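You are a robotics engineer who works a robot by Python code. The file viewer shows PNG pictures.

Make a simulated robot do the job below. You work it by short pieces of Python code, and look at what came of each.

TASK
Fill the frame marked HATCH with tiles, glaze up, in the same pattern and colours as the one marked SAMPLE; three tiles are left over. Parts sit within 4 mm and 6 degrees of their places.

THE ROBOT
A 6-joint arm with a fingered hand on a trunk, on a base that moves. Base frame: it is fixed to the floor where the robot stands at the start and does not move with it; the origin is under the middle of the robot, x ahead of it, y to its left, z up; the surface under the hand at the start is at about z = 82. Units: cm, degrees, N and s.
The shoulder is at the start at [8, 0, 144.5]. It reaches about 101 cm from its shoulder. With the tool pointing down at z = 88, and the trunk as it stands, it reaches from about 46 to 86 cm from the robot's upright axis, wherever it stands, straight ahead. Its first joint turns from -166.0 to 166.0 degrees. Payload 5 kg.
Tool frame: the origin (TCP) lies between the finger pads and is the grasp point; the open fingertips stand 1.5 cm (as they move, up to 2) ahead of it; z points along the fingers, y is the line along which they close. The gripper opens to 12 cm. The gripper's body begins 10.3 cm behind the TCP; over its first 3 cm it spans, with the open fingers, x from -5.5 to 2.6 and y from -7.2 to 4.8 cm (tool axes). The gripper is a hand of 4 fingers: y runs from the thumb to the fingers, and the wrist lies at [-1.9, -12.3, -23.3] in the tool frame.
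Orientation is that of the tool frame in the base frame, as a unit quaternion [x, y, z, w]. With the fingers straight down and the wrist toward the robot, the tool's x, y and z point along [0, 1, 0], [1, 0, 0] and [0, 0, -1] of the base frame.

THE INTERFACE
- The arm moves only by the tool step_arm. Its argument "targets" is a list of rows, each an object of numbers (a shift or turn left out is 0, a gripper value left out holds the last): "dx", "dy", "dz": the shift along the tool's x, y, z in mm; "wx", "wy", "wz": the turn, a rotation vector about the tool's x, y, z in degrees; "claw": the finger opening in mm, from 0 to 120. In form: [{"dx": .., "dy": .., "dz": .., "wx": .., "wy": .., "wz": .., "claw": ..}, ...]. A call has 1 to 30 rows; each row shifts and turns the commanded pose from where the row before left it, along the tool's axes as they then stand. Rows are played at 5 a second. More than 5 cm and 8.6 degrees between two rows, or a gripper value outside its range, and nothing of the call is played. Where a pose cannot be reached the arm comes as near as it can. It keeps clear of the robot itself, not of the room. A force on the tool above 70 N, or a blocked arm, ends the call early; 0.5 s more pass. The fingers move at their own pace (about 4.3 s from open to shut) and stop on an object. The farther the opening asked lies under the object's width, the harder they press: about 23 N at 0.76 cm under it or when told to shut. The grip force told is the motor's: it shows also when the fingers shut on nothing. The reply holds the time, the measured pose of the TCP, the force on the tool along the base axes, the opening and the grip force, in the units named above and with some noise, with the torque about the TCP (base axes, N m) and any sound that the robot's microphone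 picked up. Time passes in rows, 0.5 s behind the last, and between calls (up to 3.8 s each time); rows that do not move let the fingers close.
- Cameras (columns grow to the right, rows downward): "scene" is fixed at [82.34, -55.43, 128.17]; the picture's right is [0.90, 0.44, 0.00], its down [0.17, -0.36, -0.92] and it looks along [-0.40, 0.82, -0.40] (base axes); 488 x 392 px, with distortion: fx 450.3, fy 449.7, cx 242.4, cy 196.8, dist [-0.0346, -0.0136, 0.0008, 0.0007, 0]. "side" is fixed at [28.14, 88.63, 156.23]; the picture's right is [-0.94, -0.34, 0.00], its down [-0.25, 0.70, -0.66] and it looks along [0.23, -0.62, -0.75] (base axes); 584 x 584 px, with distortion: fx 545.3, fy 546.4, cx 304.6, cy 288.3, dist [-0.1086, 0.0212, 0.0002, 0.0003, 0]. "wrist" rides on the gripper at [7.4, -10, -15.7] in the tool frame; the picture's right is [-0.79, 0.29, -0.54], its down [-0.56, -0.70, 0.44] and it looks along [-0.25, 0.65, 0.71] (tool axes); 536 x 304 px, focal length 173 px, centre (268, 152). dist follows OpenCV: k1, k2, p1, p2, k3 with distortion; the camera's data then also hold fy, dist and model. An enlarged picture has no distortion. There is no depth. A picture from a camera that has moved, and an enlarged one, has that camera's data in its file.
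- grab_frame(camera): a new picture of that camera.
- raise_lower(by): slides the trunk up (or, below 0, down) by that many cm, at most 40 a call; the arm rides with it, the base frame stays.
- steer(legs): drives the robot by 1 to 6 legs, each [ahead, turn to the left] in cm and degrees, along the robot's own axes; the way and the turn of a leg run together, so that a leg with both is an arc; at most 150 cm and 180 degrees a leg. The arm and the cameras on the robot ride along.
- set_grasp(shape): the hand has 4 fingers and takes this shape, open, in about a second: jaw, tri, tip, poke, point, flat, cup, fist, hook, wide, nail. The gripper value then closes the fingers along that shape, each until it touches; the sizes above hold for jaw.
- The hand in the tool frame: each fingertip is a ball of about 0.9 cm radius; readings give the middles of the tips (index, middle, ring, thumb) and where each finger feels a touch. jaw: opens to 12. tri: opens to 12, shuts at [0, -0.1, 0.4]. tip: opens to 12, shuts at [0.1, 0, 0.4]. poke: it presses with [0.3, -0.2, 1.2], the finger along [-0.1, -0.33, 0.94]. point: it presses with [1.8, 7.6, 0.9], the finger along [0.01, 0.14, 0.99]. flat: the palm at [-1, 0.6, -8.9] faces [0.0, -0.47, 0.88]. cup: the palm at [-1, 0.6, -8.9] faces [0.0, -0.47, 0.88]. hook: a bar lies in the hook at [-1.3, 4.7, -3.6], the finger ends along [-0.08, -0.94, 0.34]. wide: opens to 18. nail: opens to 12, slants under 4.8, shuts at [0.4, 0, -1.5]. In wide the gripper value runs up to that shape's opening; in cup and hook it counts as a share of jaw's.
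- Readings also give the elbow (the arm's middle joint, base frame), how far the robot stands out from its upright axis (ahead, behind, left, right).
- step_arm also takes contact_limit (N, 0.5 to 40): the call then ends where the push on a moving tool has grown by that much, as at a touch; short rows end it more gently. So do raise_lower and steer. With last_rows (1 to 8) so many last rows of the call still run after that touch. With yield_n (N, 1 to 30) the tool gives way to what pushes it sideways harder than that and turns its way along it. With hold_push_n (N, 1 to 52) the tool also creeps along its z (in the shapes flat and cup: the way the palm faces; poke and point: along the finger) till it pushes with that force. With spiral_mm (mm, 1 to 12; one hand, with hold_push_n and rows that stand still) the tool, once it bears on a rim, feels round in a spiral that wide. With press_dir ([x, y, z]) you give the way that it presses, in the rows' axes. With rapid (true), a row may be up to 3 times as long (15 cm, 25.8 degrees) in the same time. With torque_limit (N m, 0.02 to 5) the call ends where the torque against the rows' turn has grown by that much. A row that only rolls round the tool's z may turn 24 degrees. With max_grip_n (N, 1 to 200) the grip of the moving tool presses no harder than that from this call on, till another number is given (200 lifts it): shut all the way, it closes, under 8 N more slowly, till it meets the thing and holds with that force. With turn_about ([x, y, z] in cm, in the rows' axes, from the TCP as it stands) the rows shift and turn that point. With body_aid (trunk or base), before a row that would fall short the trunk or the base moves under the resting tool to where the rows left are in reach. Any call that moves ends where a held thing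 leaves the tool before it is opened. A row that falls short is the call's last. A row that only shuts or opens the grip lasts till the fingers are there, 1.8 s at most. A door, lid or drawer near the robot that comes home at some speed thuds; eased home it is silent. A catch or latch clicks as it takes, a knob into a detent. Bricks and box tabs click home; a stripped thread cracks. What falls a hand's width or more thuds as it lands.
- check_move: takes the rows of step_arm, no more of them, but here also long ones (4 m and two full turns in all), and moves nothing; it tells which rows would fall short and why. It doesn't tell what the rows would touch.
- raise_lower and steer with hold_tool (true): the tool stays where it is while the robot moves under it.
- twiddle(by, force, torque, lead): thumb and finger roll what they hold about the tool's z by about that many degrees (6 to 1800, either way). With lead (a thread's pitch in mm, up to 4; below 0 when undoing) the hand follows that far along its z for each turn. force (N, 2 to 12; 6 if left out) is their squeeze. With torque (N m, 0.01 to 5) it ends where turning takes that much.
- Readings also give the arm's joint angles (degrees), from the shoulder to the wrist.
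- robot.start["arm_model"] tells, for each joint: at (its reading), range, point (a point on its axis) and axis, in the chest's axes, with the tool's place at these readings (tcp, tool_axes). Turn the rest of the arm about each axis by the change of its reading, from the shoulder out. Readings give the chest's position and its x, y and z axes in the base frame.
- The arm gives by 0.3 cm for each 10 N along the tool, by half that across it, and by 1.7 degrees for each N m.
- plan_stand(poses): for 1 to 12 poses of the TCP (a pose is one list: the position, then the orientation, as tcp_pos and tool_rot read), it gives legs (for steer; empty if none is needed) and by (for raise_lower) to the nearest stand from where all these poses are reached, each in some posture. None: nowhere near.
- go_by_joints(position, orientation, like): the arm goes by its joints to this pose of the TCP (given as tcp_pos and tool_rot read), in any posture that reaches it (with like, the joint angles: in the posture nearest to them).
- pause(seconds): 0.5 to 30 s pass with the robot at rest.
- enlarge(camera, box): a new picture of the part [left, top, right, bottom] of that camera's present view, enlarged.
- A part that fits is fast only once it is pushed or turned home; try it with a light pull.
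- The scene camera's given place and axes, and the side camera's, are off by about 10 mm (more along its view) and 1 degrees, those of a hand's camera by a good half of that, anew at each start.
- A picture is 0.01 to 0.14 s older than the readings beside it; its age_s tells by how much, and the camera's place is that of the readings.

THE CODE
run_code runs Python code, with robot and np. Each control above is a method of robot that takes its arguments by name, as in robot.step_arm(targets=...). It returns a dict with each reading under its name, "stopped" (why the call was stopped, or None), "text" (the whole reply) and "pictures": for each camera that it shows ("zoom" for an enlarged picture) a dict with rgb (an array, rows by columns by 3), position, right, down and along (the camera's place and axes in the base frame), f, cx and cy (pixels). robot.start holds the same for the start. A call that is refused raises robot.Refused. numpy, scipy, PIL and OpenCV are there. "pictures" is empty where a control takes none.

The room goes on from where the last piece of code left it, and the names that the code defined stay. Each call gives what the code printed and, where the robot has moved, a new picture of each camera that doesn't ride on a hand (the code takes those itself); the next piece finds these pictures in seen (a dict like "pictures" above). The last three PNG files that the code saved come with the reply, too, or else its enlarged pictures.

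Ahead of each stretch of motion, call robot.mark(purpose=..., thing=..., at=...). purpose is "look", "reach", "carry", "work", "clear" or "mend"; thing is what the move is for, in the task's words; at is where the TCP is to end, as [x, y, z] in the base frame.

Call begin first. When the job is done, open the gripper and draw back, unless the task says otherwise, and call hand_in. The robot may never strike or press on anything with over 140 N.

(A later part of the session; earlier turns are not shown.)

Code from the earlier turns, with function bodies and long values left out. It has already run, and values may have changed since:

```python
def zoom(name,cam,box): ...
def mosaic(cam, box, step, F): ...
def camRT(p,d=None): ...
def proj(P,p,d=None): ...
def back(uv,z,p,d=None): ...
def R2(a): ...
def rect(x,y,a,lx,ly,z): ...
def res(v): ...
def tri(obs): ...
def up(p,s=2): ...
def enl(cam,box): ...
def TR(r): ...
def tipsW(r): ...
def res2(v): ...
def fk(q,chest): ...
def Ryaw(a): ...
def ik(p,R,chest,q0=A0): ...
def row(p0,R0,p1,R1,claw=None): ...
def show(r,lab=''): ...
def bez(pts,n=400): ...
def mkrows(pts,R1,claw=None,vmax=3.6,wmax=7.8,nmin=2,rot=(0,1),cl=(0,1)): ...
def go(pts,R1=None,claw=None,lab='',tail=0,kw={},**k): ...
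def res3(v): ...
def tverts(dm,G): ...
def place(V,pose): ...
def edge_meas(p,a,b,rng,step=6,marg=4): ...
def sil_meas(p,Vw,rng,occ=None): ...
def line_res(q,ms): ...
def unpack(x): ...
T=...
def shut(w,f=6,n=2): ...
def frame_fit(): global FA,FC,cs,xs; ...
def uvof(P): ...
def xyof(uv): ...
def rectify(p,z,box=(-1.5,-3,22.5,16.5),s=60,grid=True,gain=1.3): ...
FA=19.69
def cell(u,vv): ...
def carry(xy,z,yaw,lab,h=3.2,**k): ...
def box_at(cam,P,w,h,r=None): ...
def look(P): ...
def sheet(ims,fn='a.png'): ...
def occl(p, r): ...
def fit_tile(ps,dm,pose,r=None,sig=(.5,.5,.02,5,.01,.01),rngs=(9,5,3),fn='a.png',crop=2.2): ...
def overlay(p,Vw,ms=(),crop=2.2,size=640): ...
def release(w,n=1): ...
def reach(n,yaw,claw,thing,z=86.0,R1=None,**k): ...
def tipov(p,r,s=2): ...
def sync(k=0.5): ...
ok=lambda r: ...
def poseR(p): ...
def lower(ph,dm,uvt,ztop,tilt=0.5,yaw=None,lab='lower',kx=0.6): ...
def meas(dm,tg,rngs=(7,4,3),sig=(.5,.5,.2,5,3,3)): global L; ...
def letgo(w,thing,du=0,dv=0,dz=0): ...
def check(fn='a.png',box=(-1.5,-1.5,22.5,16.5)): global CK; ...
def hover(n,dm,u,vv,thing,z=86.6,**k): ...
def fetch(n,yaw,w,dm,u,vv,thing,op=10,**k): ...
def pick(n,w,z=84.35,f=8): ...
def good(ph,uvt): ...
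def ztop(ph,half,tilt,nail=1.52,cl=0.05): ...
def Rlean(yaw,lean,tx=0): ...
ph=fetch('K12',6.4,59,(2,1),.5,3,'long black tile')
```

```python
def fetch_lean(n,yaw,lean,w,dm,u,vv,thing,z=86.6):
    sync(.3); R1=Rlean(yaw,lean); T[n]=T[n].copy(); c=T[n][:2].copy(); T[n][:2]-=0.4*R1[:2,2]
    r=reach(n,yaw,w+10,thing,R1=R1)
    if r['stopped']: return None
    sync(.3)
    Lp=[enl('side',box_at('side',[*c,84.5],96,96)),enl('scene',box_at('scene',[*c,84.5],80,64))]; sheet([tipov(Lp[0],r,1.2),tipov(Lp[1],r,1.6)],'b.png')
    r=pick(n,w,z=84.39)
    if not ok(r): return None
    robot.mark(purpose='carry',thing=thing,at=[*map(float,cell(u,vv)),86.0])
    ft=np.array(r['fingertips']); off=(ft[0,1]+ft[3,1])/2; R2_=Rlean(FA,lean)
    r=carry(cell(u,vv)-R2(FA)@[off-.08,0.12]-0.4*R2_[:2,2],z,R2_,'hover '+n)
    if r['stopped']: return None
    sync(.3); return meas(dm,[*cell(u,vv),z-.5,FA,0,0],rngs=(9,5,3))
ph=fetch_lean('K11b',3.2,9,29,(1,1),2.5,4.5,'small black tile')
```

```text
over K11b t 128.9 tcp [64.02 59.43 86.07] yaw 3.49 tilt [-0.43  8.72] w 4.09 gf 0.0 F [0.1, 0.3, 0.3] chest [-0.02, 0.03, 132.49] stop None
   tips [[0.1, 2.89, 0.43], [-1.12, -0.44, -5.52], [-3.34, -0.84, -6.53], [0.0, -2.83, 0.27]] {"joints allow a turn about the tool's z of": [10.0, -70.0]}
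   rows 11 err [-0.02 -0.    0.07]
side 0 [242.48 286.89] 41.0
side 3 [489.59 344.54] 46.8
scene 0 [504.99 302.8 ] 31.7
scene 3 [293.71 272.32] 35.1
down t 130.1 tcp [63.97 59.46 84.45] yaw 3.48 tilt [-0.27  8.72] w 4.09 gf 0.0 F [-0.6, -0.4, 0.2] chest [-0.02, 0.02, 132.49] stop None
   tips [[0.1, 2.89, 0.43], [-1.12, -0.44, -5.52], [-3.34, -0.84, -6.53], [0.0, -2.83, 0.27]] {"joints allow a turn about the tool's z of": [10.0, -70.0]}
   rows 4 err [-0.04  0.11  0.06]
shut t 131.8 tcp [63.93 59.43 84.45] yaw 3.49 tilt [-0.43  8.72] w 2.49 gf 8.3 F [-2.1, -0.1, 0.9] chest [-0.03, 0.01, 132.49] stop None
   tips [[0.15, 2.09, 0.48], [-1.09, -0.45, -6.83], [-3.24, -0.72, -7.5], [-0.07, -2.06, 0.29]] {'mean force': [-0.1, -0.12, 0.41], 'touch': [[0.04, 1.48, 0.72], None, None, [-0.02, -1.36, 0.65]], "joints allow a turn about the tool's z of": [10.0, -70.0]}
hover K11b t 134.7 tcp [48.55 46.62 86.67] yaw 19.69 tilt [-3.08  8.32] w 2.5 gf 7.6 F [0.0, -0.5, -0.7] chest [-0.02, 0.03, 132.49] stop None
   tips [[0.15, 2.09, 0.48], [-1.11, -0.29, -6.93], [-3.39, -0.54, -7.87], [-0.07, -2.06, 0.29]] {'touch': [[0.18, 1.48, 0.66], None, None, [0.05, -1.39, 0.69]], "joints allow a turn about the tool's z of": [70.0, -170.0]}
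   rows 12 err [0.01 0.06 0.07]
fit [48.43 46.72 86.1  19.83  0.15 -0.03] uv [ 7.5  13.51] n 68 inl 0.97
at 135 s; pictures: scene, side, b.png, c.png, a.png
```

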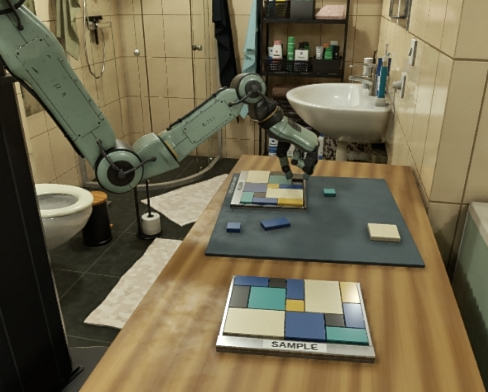

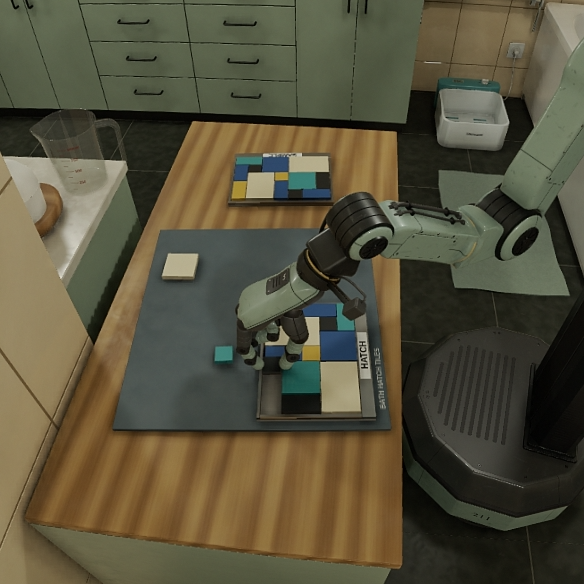

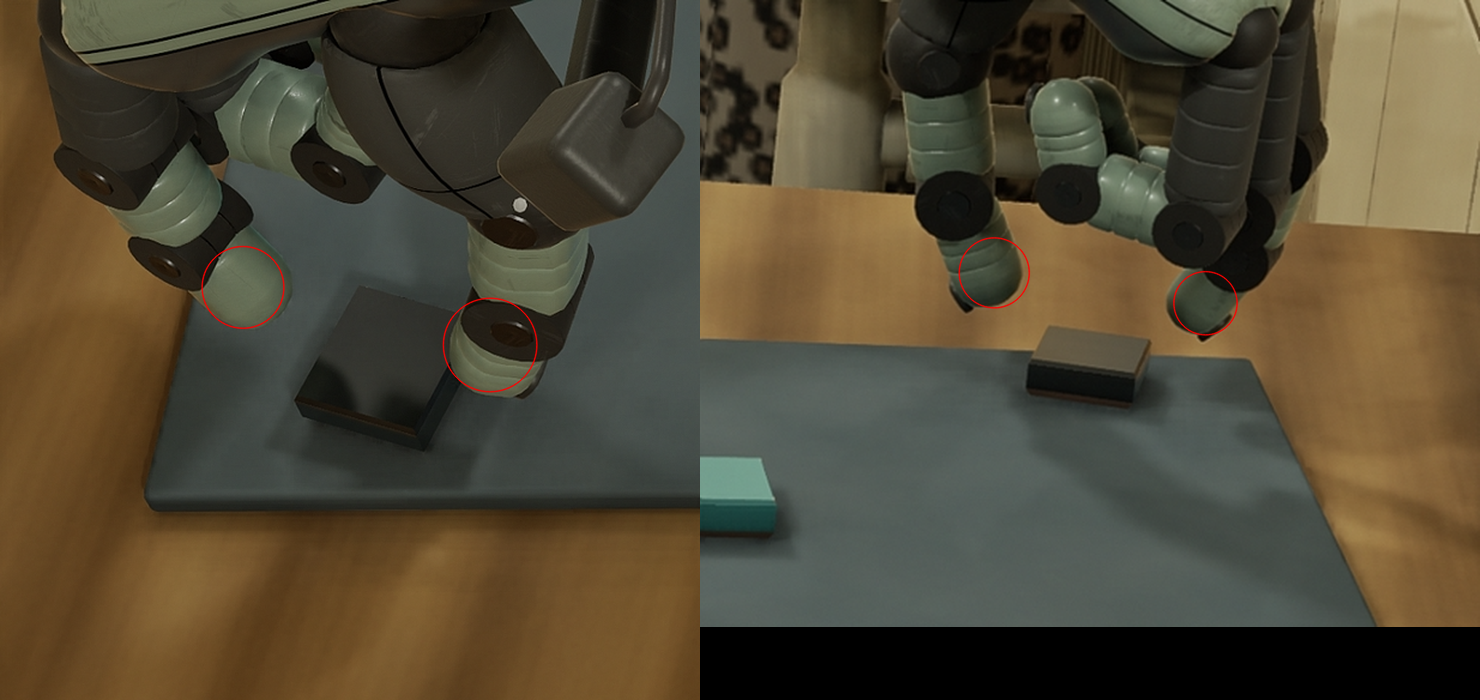

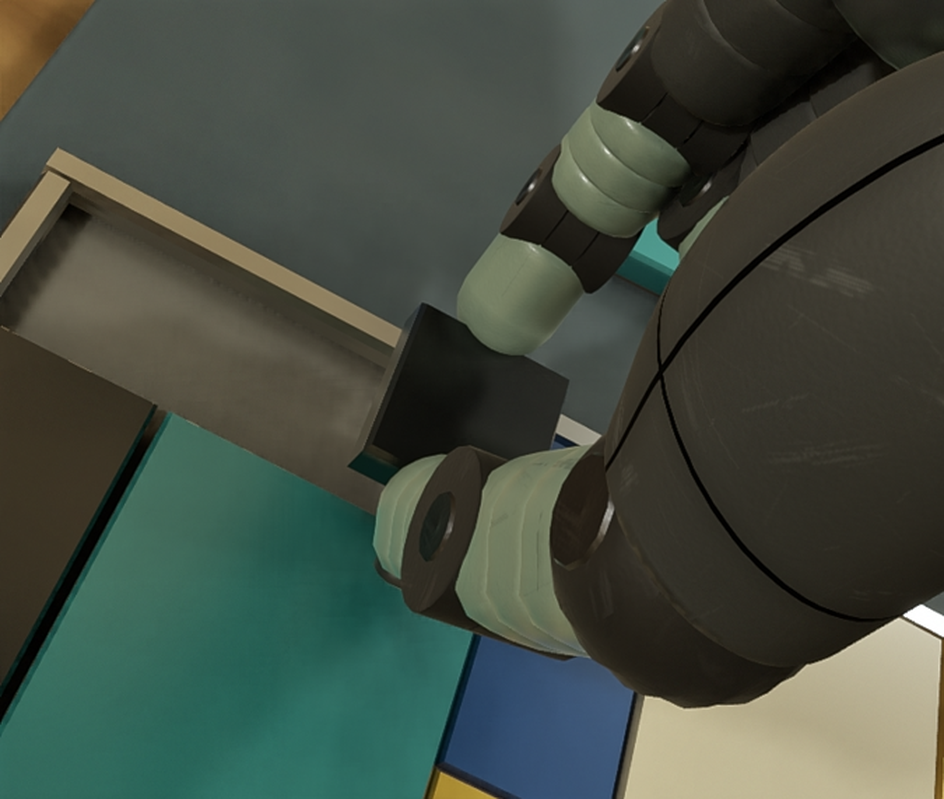

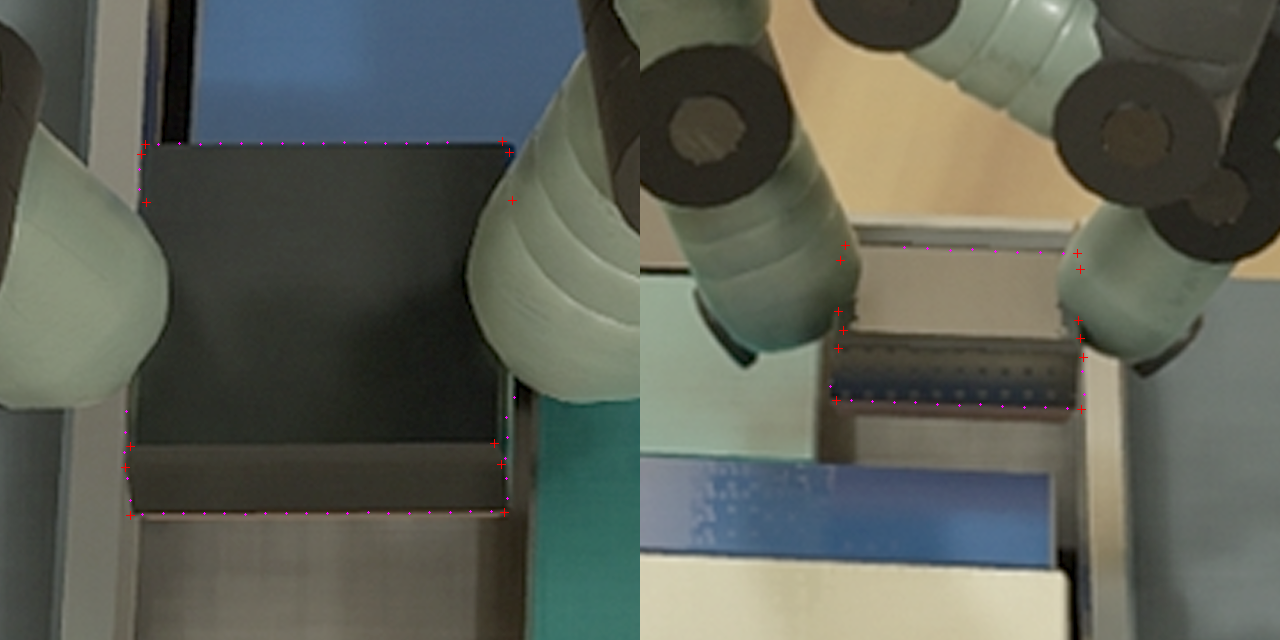

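```python
ph2=lower(ph,(1,1),[7.65,13.5],ztop(ph,1.44,3,cl=0.03),tilt=3)
```

```text
depth 0.57 ztop 85.36
corr [ 0.06 -0.14 -0.74] [-1.11  2.82 -0.14]
lower t 136.0 tcp [48.61 46.61 85.85] yaw 19.59 tilt [-5.71  7.55] w 2.4 gf 5.2 F [0.1, 0.5, -0.5] chest [-0.03, 0.01, 132.49] stop None
   tips [[0.12, 2.17, 0.47], [-1.11, -0.29, -6.93], [-3.39, -0.44, -7.77], [-0.07, -2.06, 0.29]] {'touch': [[0.13, 1.56, 0.73], None, None, [0.0, -1.35, 0.73]], "joints allow a turn about the tool's z of": [70.0, -150.0]}
   rows 4 err [ 0.    0.16 -0.03]
fit [48.47 46.63 85.33 20.95  0.91  1.35] uv [ 7.6  13.52] n 71 inl 0.92
at 136 s; pictures: scene, side, c.png, a.png
```

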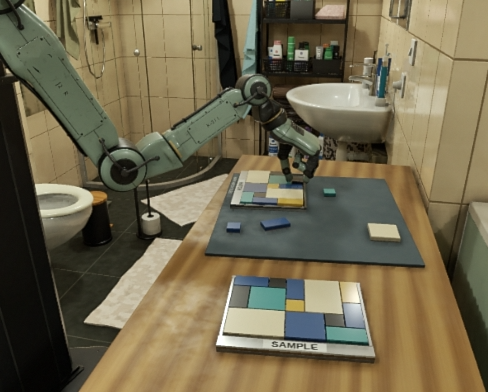

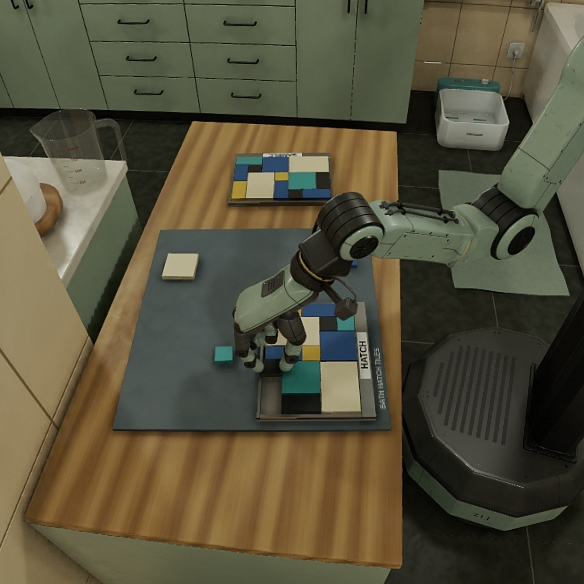

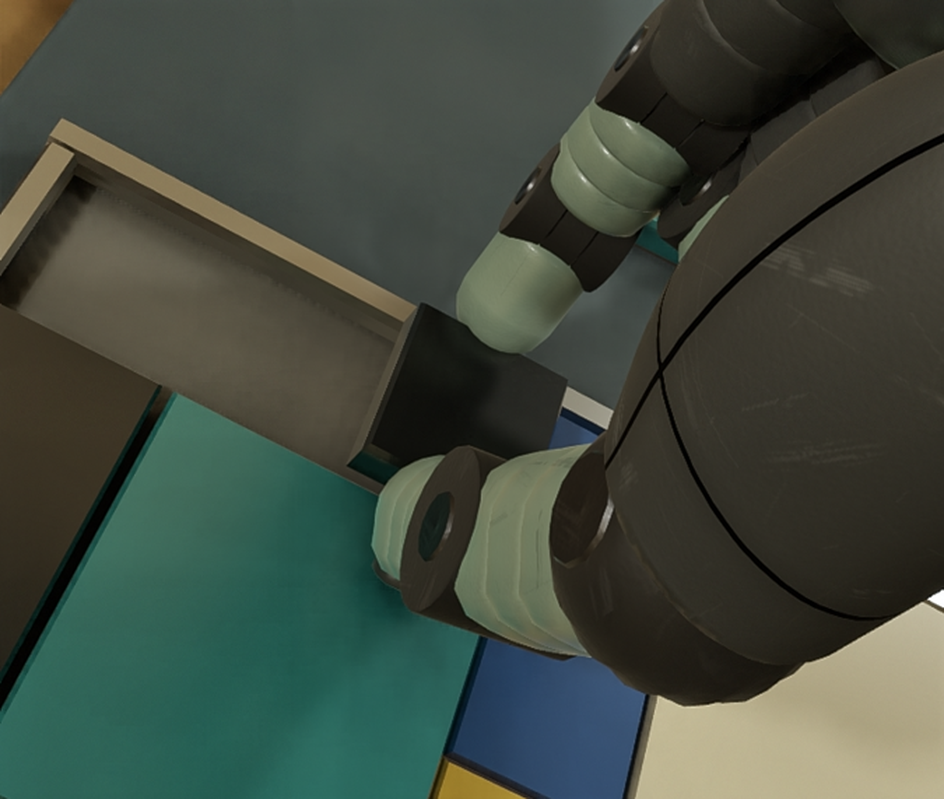

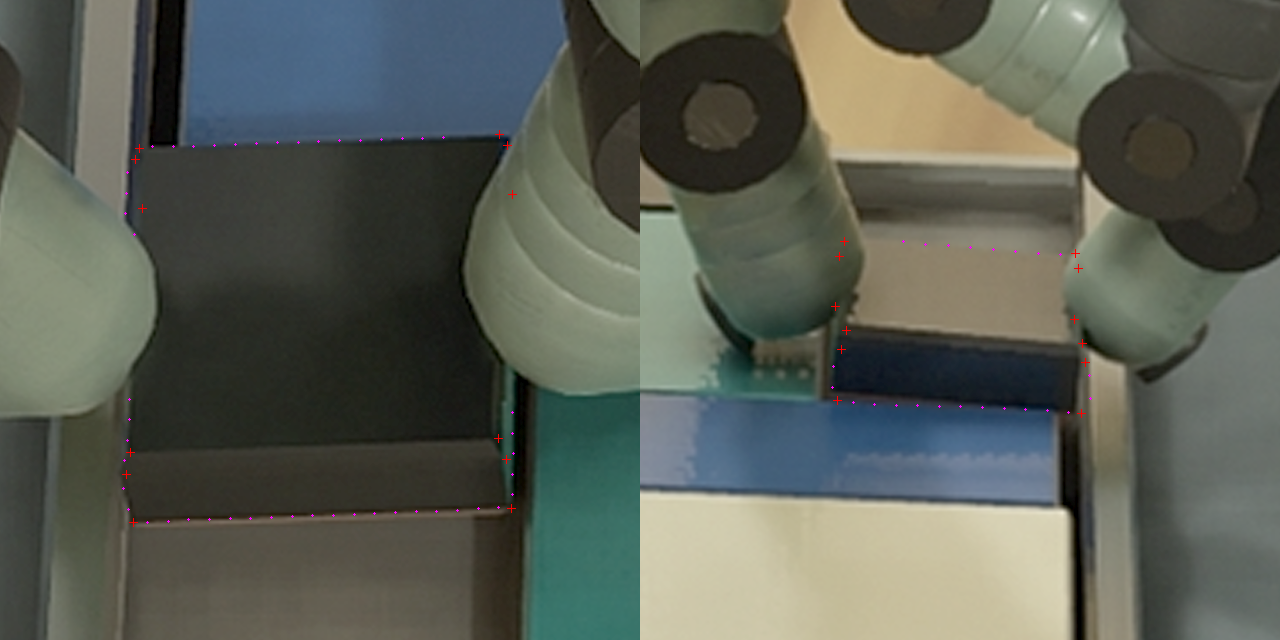

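```python
r=letgo(35,'small black tile',0.08,-0.03,0); check()
```

```text
open t 137.8 tcp [48.56 46.34 85.92] yaw 19.60 tilt [-5.8   7.61] w 3.56 gf 0.1 F [0.4, -0.6, 0.2] chest [-0.03, 0.0, 132.49] stop None
   tips [[0.1, 2.55, 0.52], [-1.15, -0.39, -6.49], [-3.26, -0.68, -7.49], [-0.03, -2.76, 0.28]] {'mean force': [0.33, 0.09, 0.95], 'touch': [None, None, None, [-0.67, -2.98, 1.39]], "joints allow a turn about the tool's z of": [70.0, -150.0]}
at 138 s; pictures: scene, side, a.png, b.png, c.png
```

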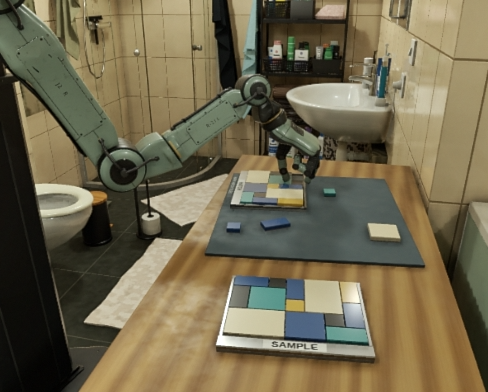

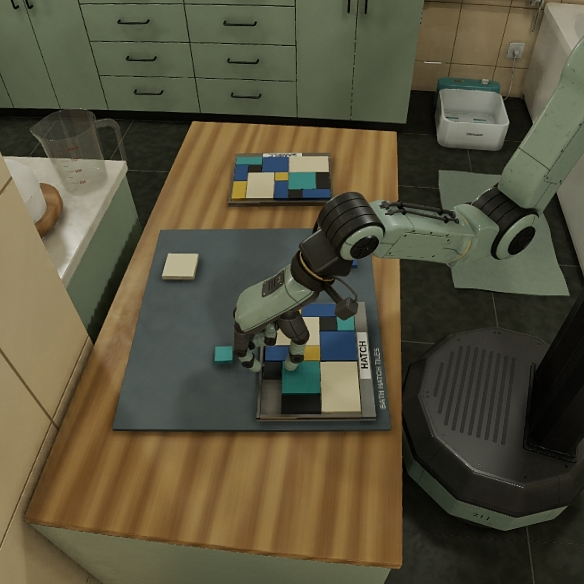

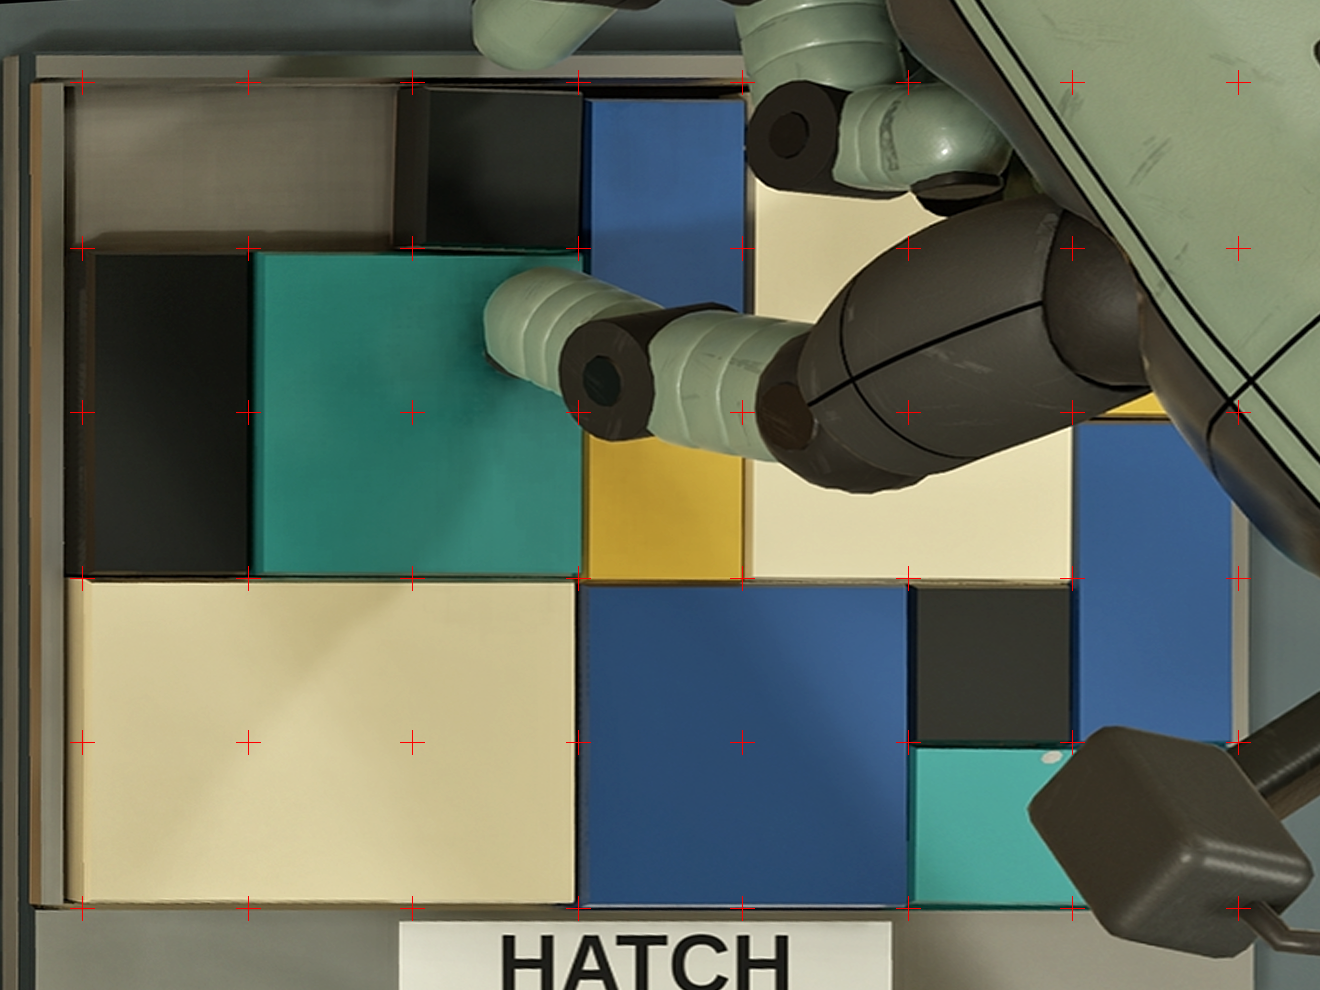

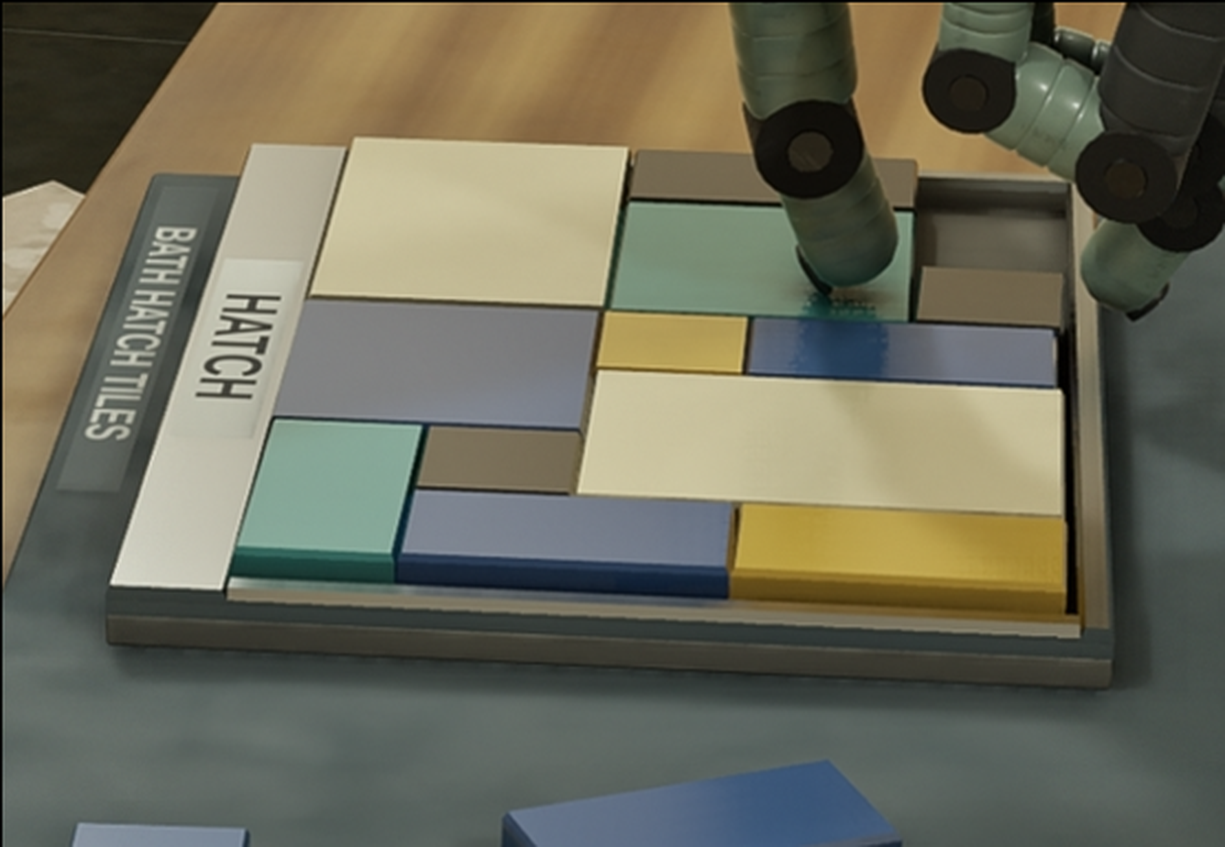

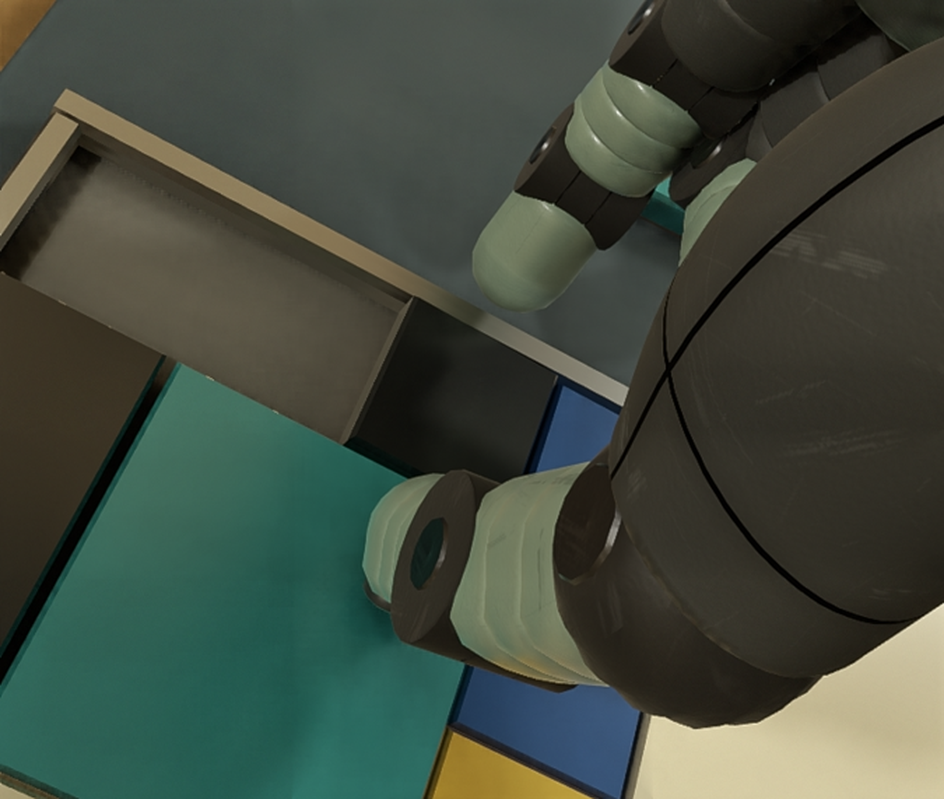

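```python
def pick(n,w,z=84.35,f=8):
    g=np.array([*T[n][:2],min(z,84.35)])-[0.06,0.12,0]
    r=go([g+[0,0,.8],g],lab='down',vmax=0.7,kw=dict(contact_limit=4))
    if r['stopped']: return None
    return shut(max(w-19,0),f)
ph=fetch_lean('B12b',-44.95,8,29,(1,2),1,4.5,'last long blue tile')
```

```text
over B12b t 140.9 tcp [51.34 24.2  86.01] yaw -45.10 tilt [5.79 5.73] w 3.78 gf 0.0 F [0.6, 0.9, 0.9] chest [-0.02, 0.0, 132.49] stop None
   tips [[-0.05, 2.84, 0.52], [-1.04, -0.51, -5.57], [-3.32, -0.8, -6.59], [0.06, -3.03, 0.35]] {"joints allow a turn about the tool's z of": [10.0, -160.0]}
   rows 13 err [-0.06 -0.06  0.01]
side 0 [312.42 258.37] 34.2
side 3 [410.07 406.64] 40.0
scene 0 [450.69 335.48] 40.4
scene 3 [352.39 216.21] 43.2
down t 142.1 tcp [51.41 24.1  84.31] yaw -45.10 tilt [5.79 5.73] w 3.81 gf 0.0 F [-0.6, 0.2, 0.6] chest [-0.04, -0.01, 132.5] stop None
   tips [[-0.05, 2.84, 0.52], [-1.04, -0.51, -5.57], [-3.32, -0.8, -6.59], [0.06, -3.03, 0.35]] {'touch': [None, None, None, [-0.66, -3.19, 1.47]], "joints allow a turn about the tool's z of": [10.0, -160.0]}
   rows 4 err [ 0.07 -0.04 -0.04]
shut t 143.8 tcp [51.42 24.12 84.32] yaw -45.10 tilt [5.79 5.73] w 2.34 gf 8.1 F [0.1, 0.4, 1.1] chest [-0.04, 0.0, 132.49] stop None
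   tips [[0.19, 2.0, 0.55], [-1.03, -0.46, -6.72], [-3.27, -0.69, -7.66], [-0.01, -2.35, 0.41]] {'mean force': [-0.49, 0.38, 1.2], 'touch': [[0.12, 1.42, 0.6], None, None, [0.02, -1.58, 0.57]], "joints allow a turn about the tool's z of": [10.0, -160.0]}
hover B12b t 147.1 tcp [47.21 50.81 86.55] yaw 19.35 tilt [-2.71  7.25] w 2.43 gf 7.8 F [0.0, -0.5, -0.2] chest [-0.02, 0.02, 132.49] stop None
   tips [[0.19, 2.0, 0.55], [-1.08, -0.25, -7.04], [-3.28, -0.5, -7.64], [0.08, -2.31, 0.32]] {'touch': [[0.22, 1.46, 0.6], None, None, [-0.08, -1.48, 0.54]], "joints allow a turn about the tool's z of": [80.0, -150.0]}
   rows 15 err [ 0.01 -0.06 -0.05]
fit [46.9  51.25 86.26 19.81 -0.06  0.53] uv [ 2.72 13.6 ] n 100 inl 0.99
at 147 s; pictures: scene, side, b.png, c.png, a.png
```

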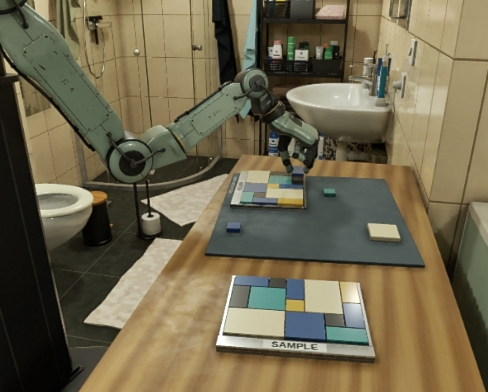

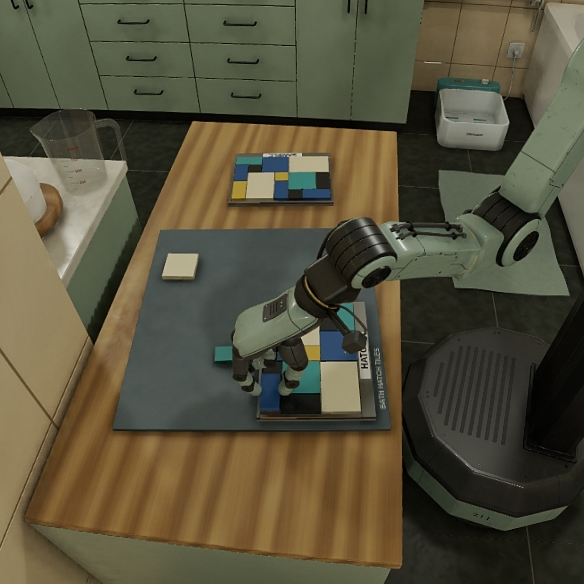

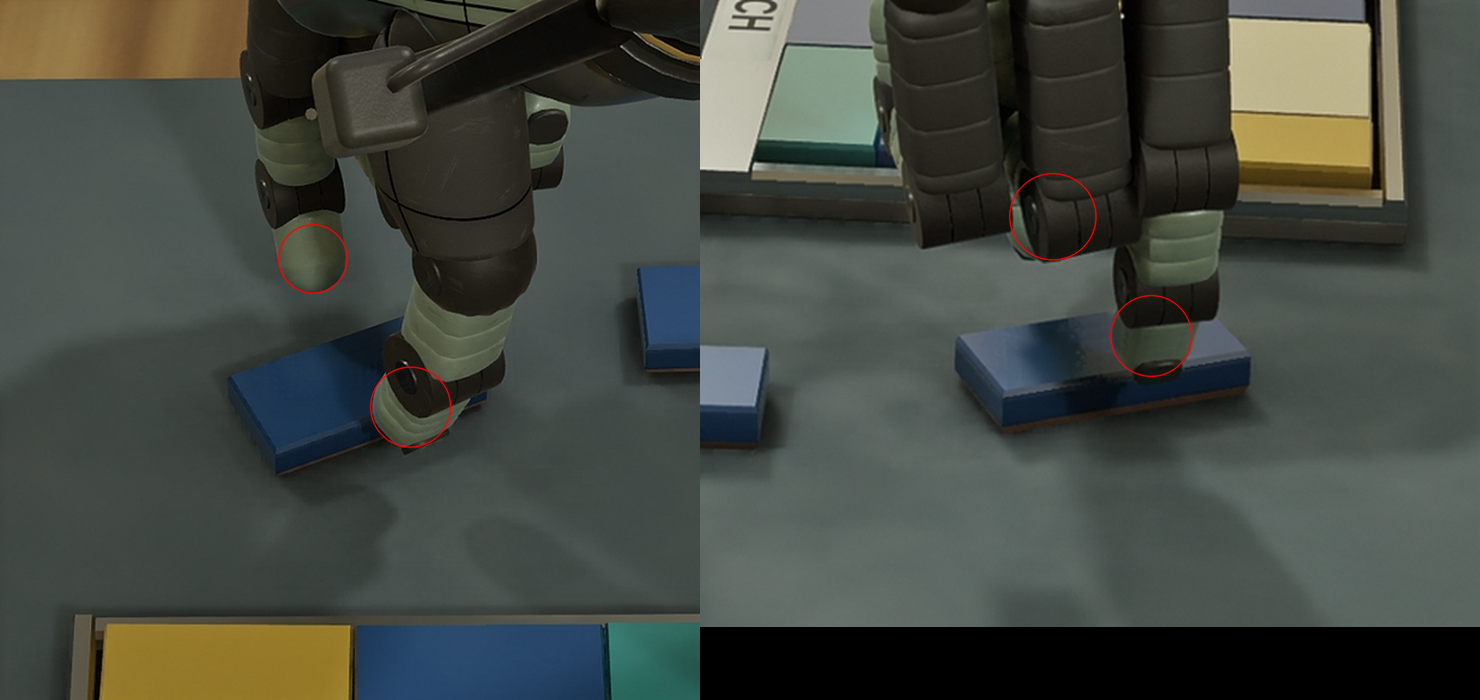

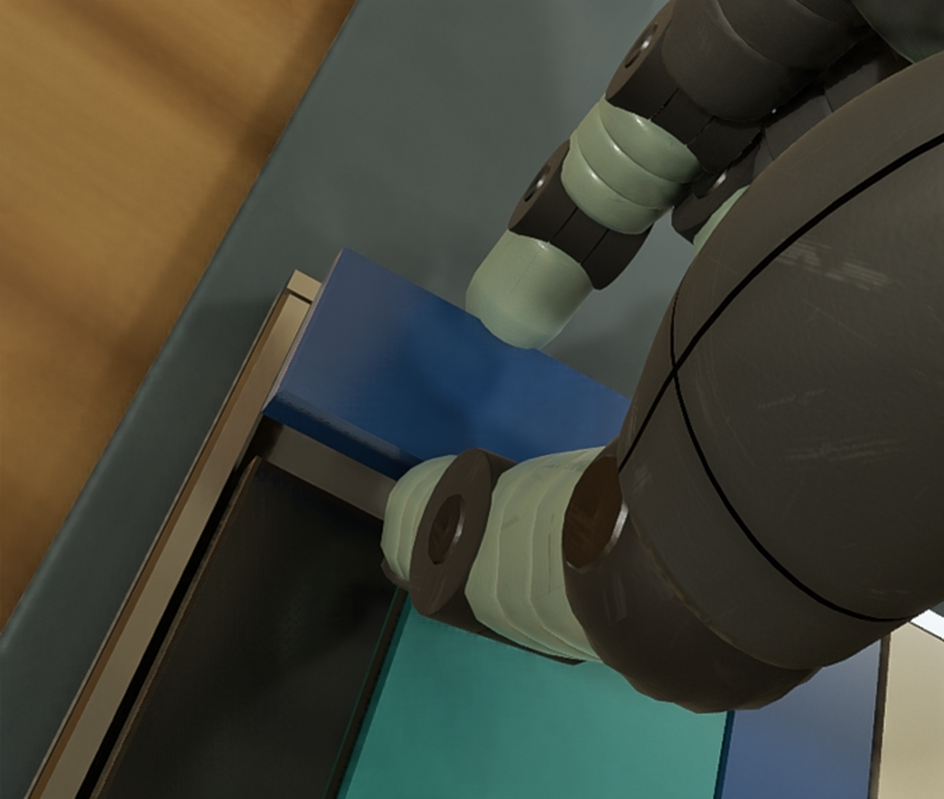

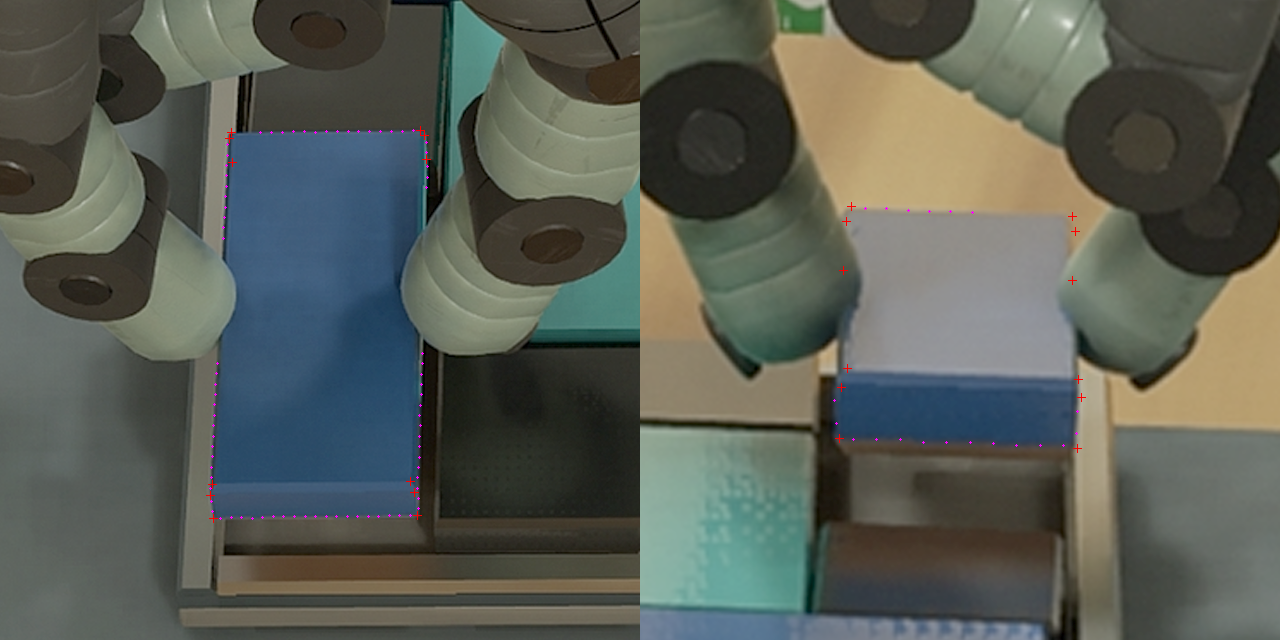

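```python
ph2=lower(ph,(1,2),[3.11,13.53],85.52,tilt=4)
```

```text
corr [ 0.08 -0.38 -0.75] [-1.14  3.28 -0.12]
lower t 148.4 tcp [47.31 50.65 85.85] yaw 19.24 tilt [-5.62  6.67] w 2.43 gf 7.5 F [-0.3, -0.6, -0.4] chest [-0.02, 0.01, 132.49] stop None
   tips [[0.19, 2.0, 0.55], [-1.08, -0.25, -7.04], [-3.28, -0.5, -7.64], [0.08, -2.31, 0.32]] {'touch': [[0.16, 1.36, 0.6], None, None, [-0.03, -1.6, 0.61]], "joints allow a turn about the tool's z of": [80.0, -140.0]}
   rows 5 err [0.02 0.18 0.01]
fit [47.02 50.78 85.47 19.66  0.11  2.32] uv [ 3.2  13.55] n 96 inl 0.81
at 148 s; pictures: scene, side, c.png, a.png
```

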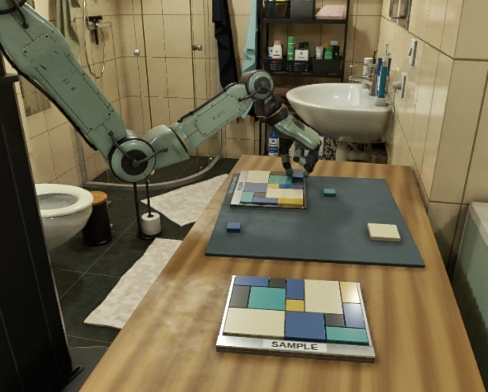

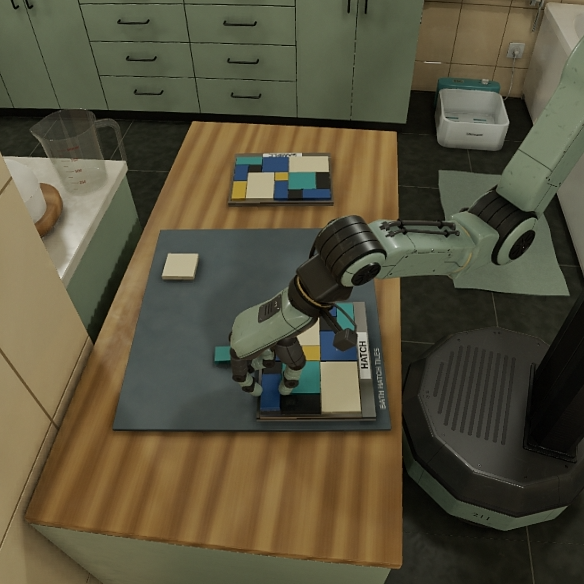

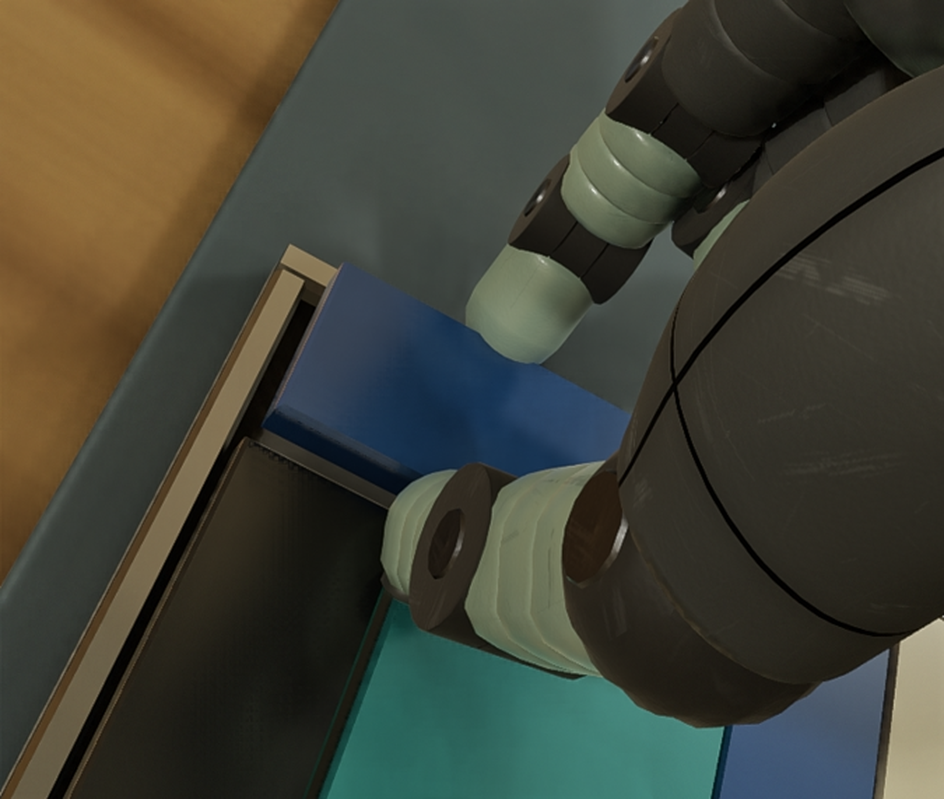

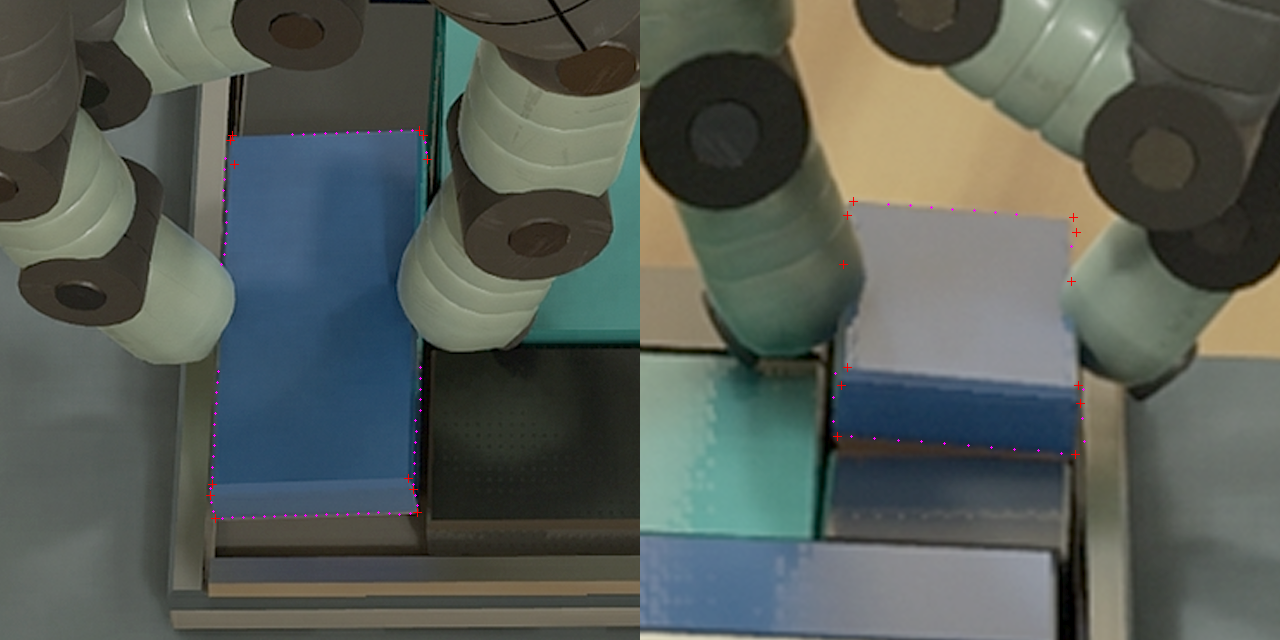

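```python
r=letgo(35,'last long blue tile'); check()
```

```text
open t 150.0 tcp [47.29 50.67 85.84] yaw 19.40 tilt [-5.54  6.6 ] w 3.51 gf 0.0 F [0.3, 0.2, 0.5] chest [-0.03, 0.01, 132.49] stop None
   tips [[0.1, 2.69, 0.48], [-1.27, -0.5, -5.69], [-3.25, -0.8, -6.57], [0.03, -2.84, 0.4]] {'mean force': [-0.09, 0.05, -0.02], 'touch': [None, None, None, [-0.69, -2.98, 1.45]], "joints allow a turn about the tool's z of": [80.0, -140.0]}
at 150 s; pictures: scene, side, a.png, b.png, c.png
```

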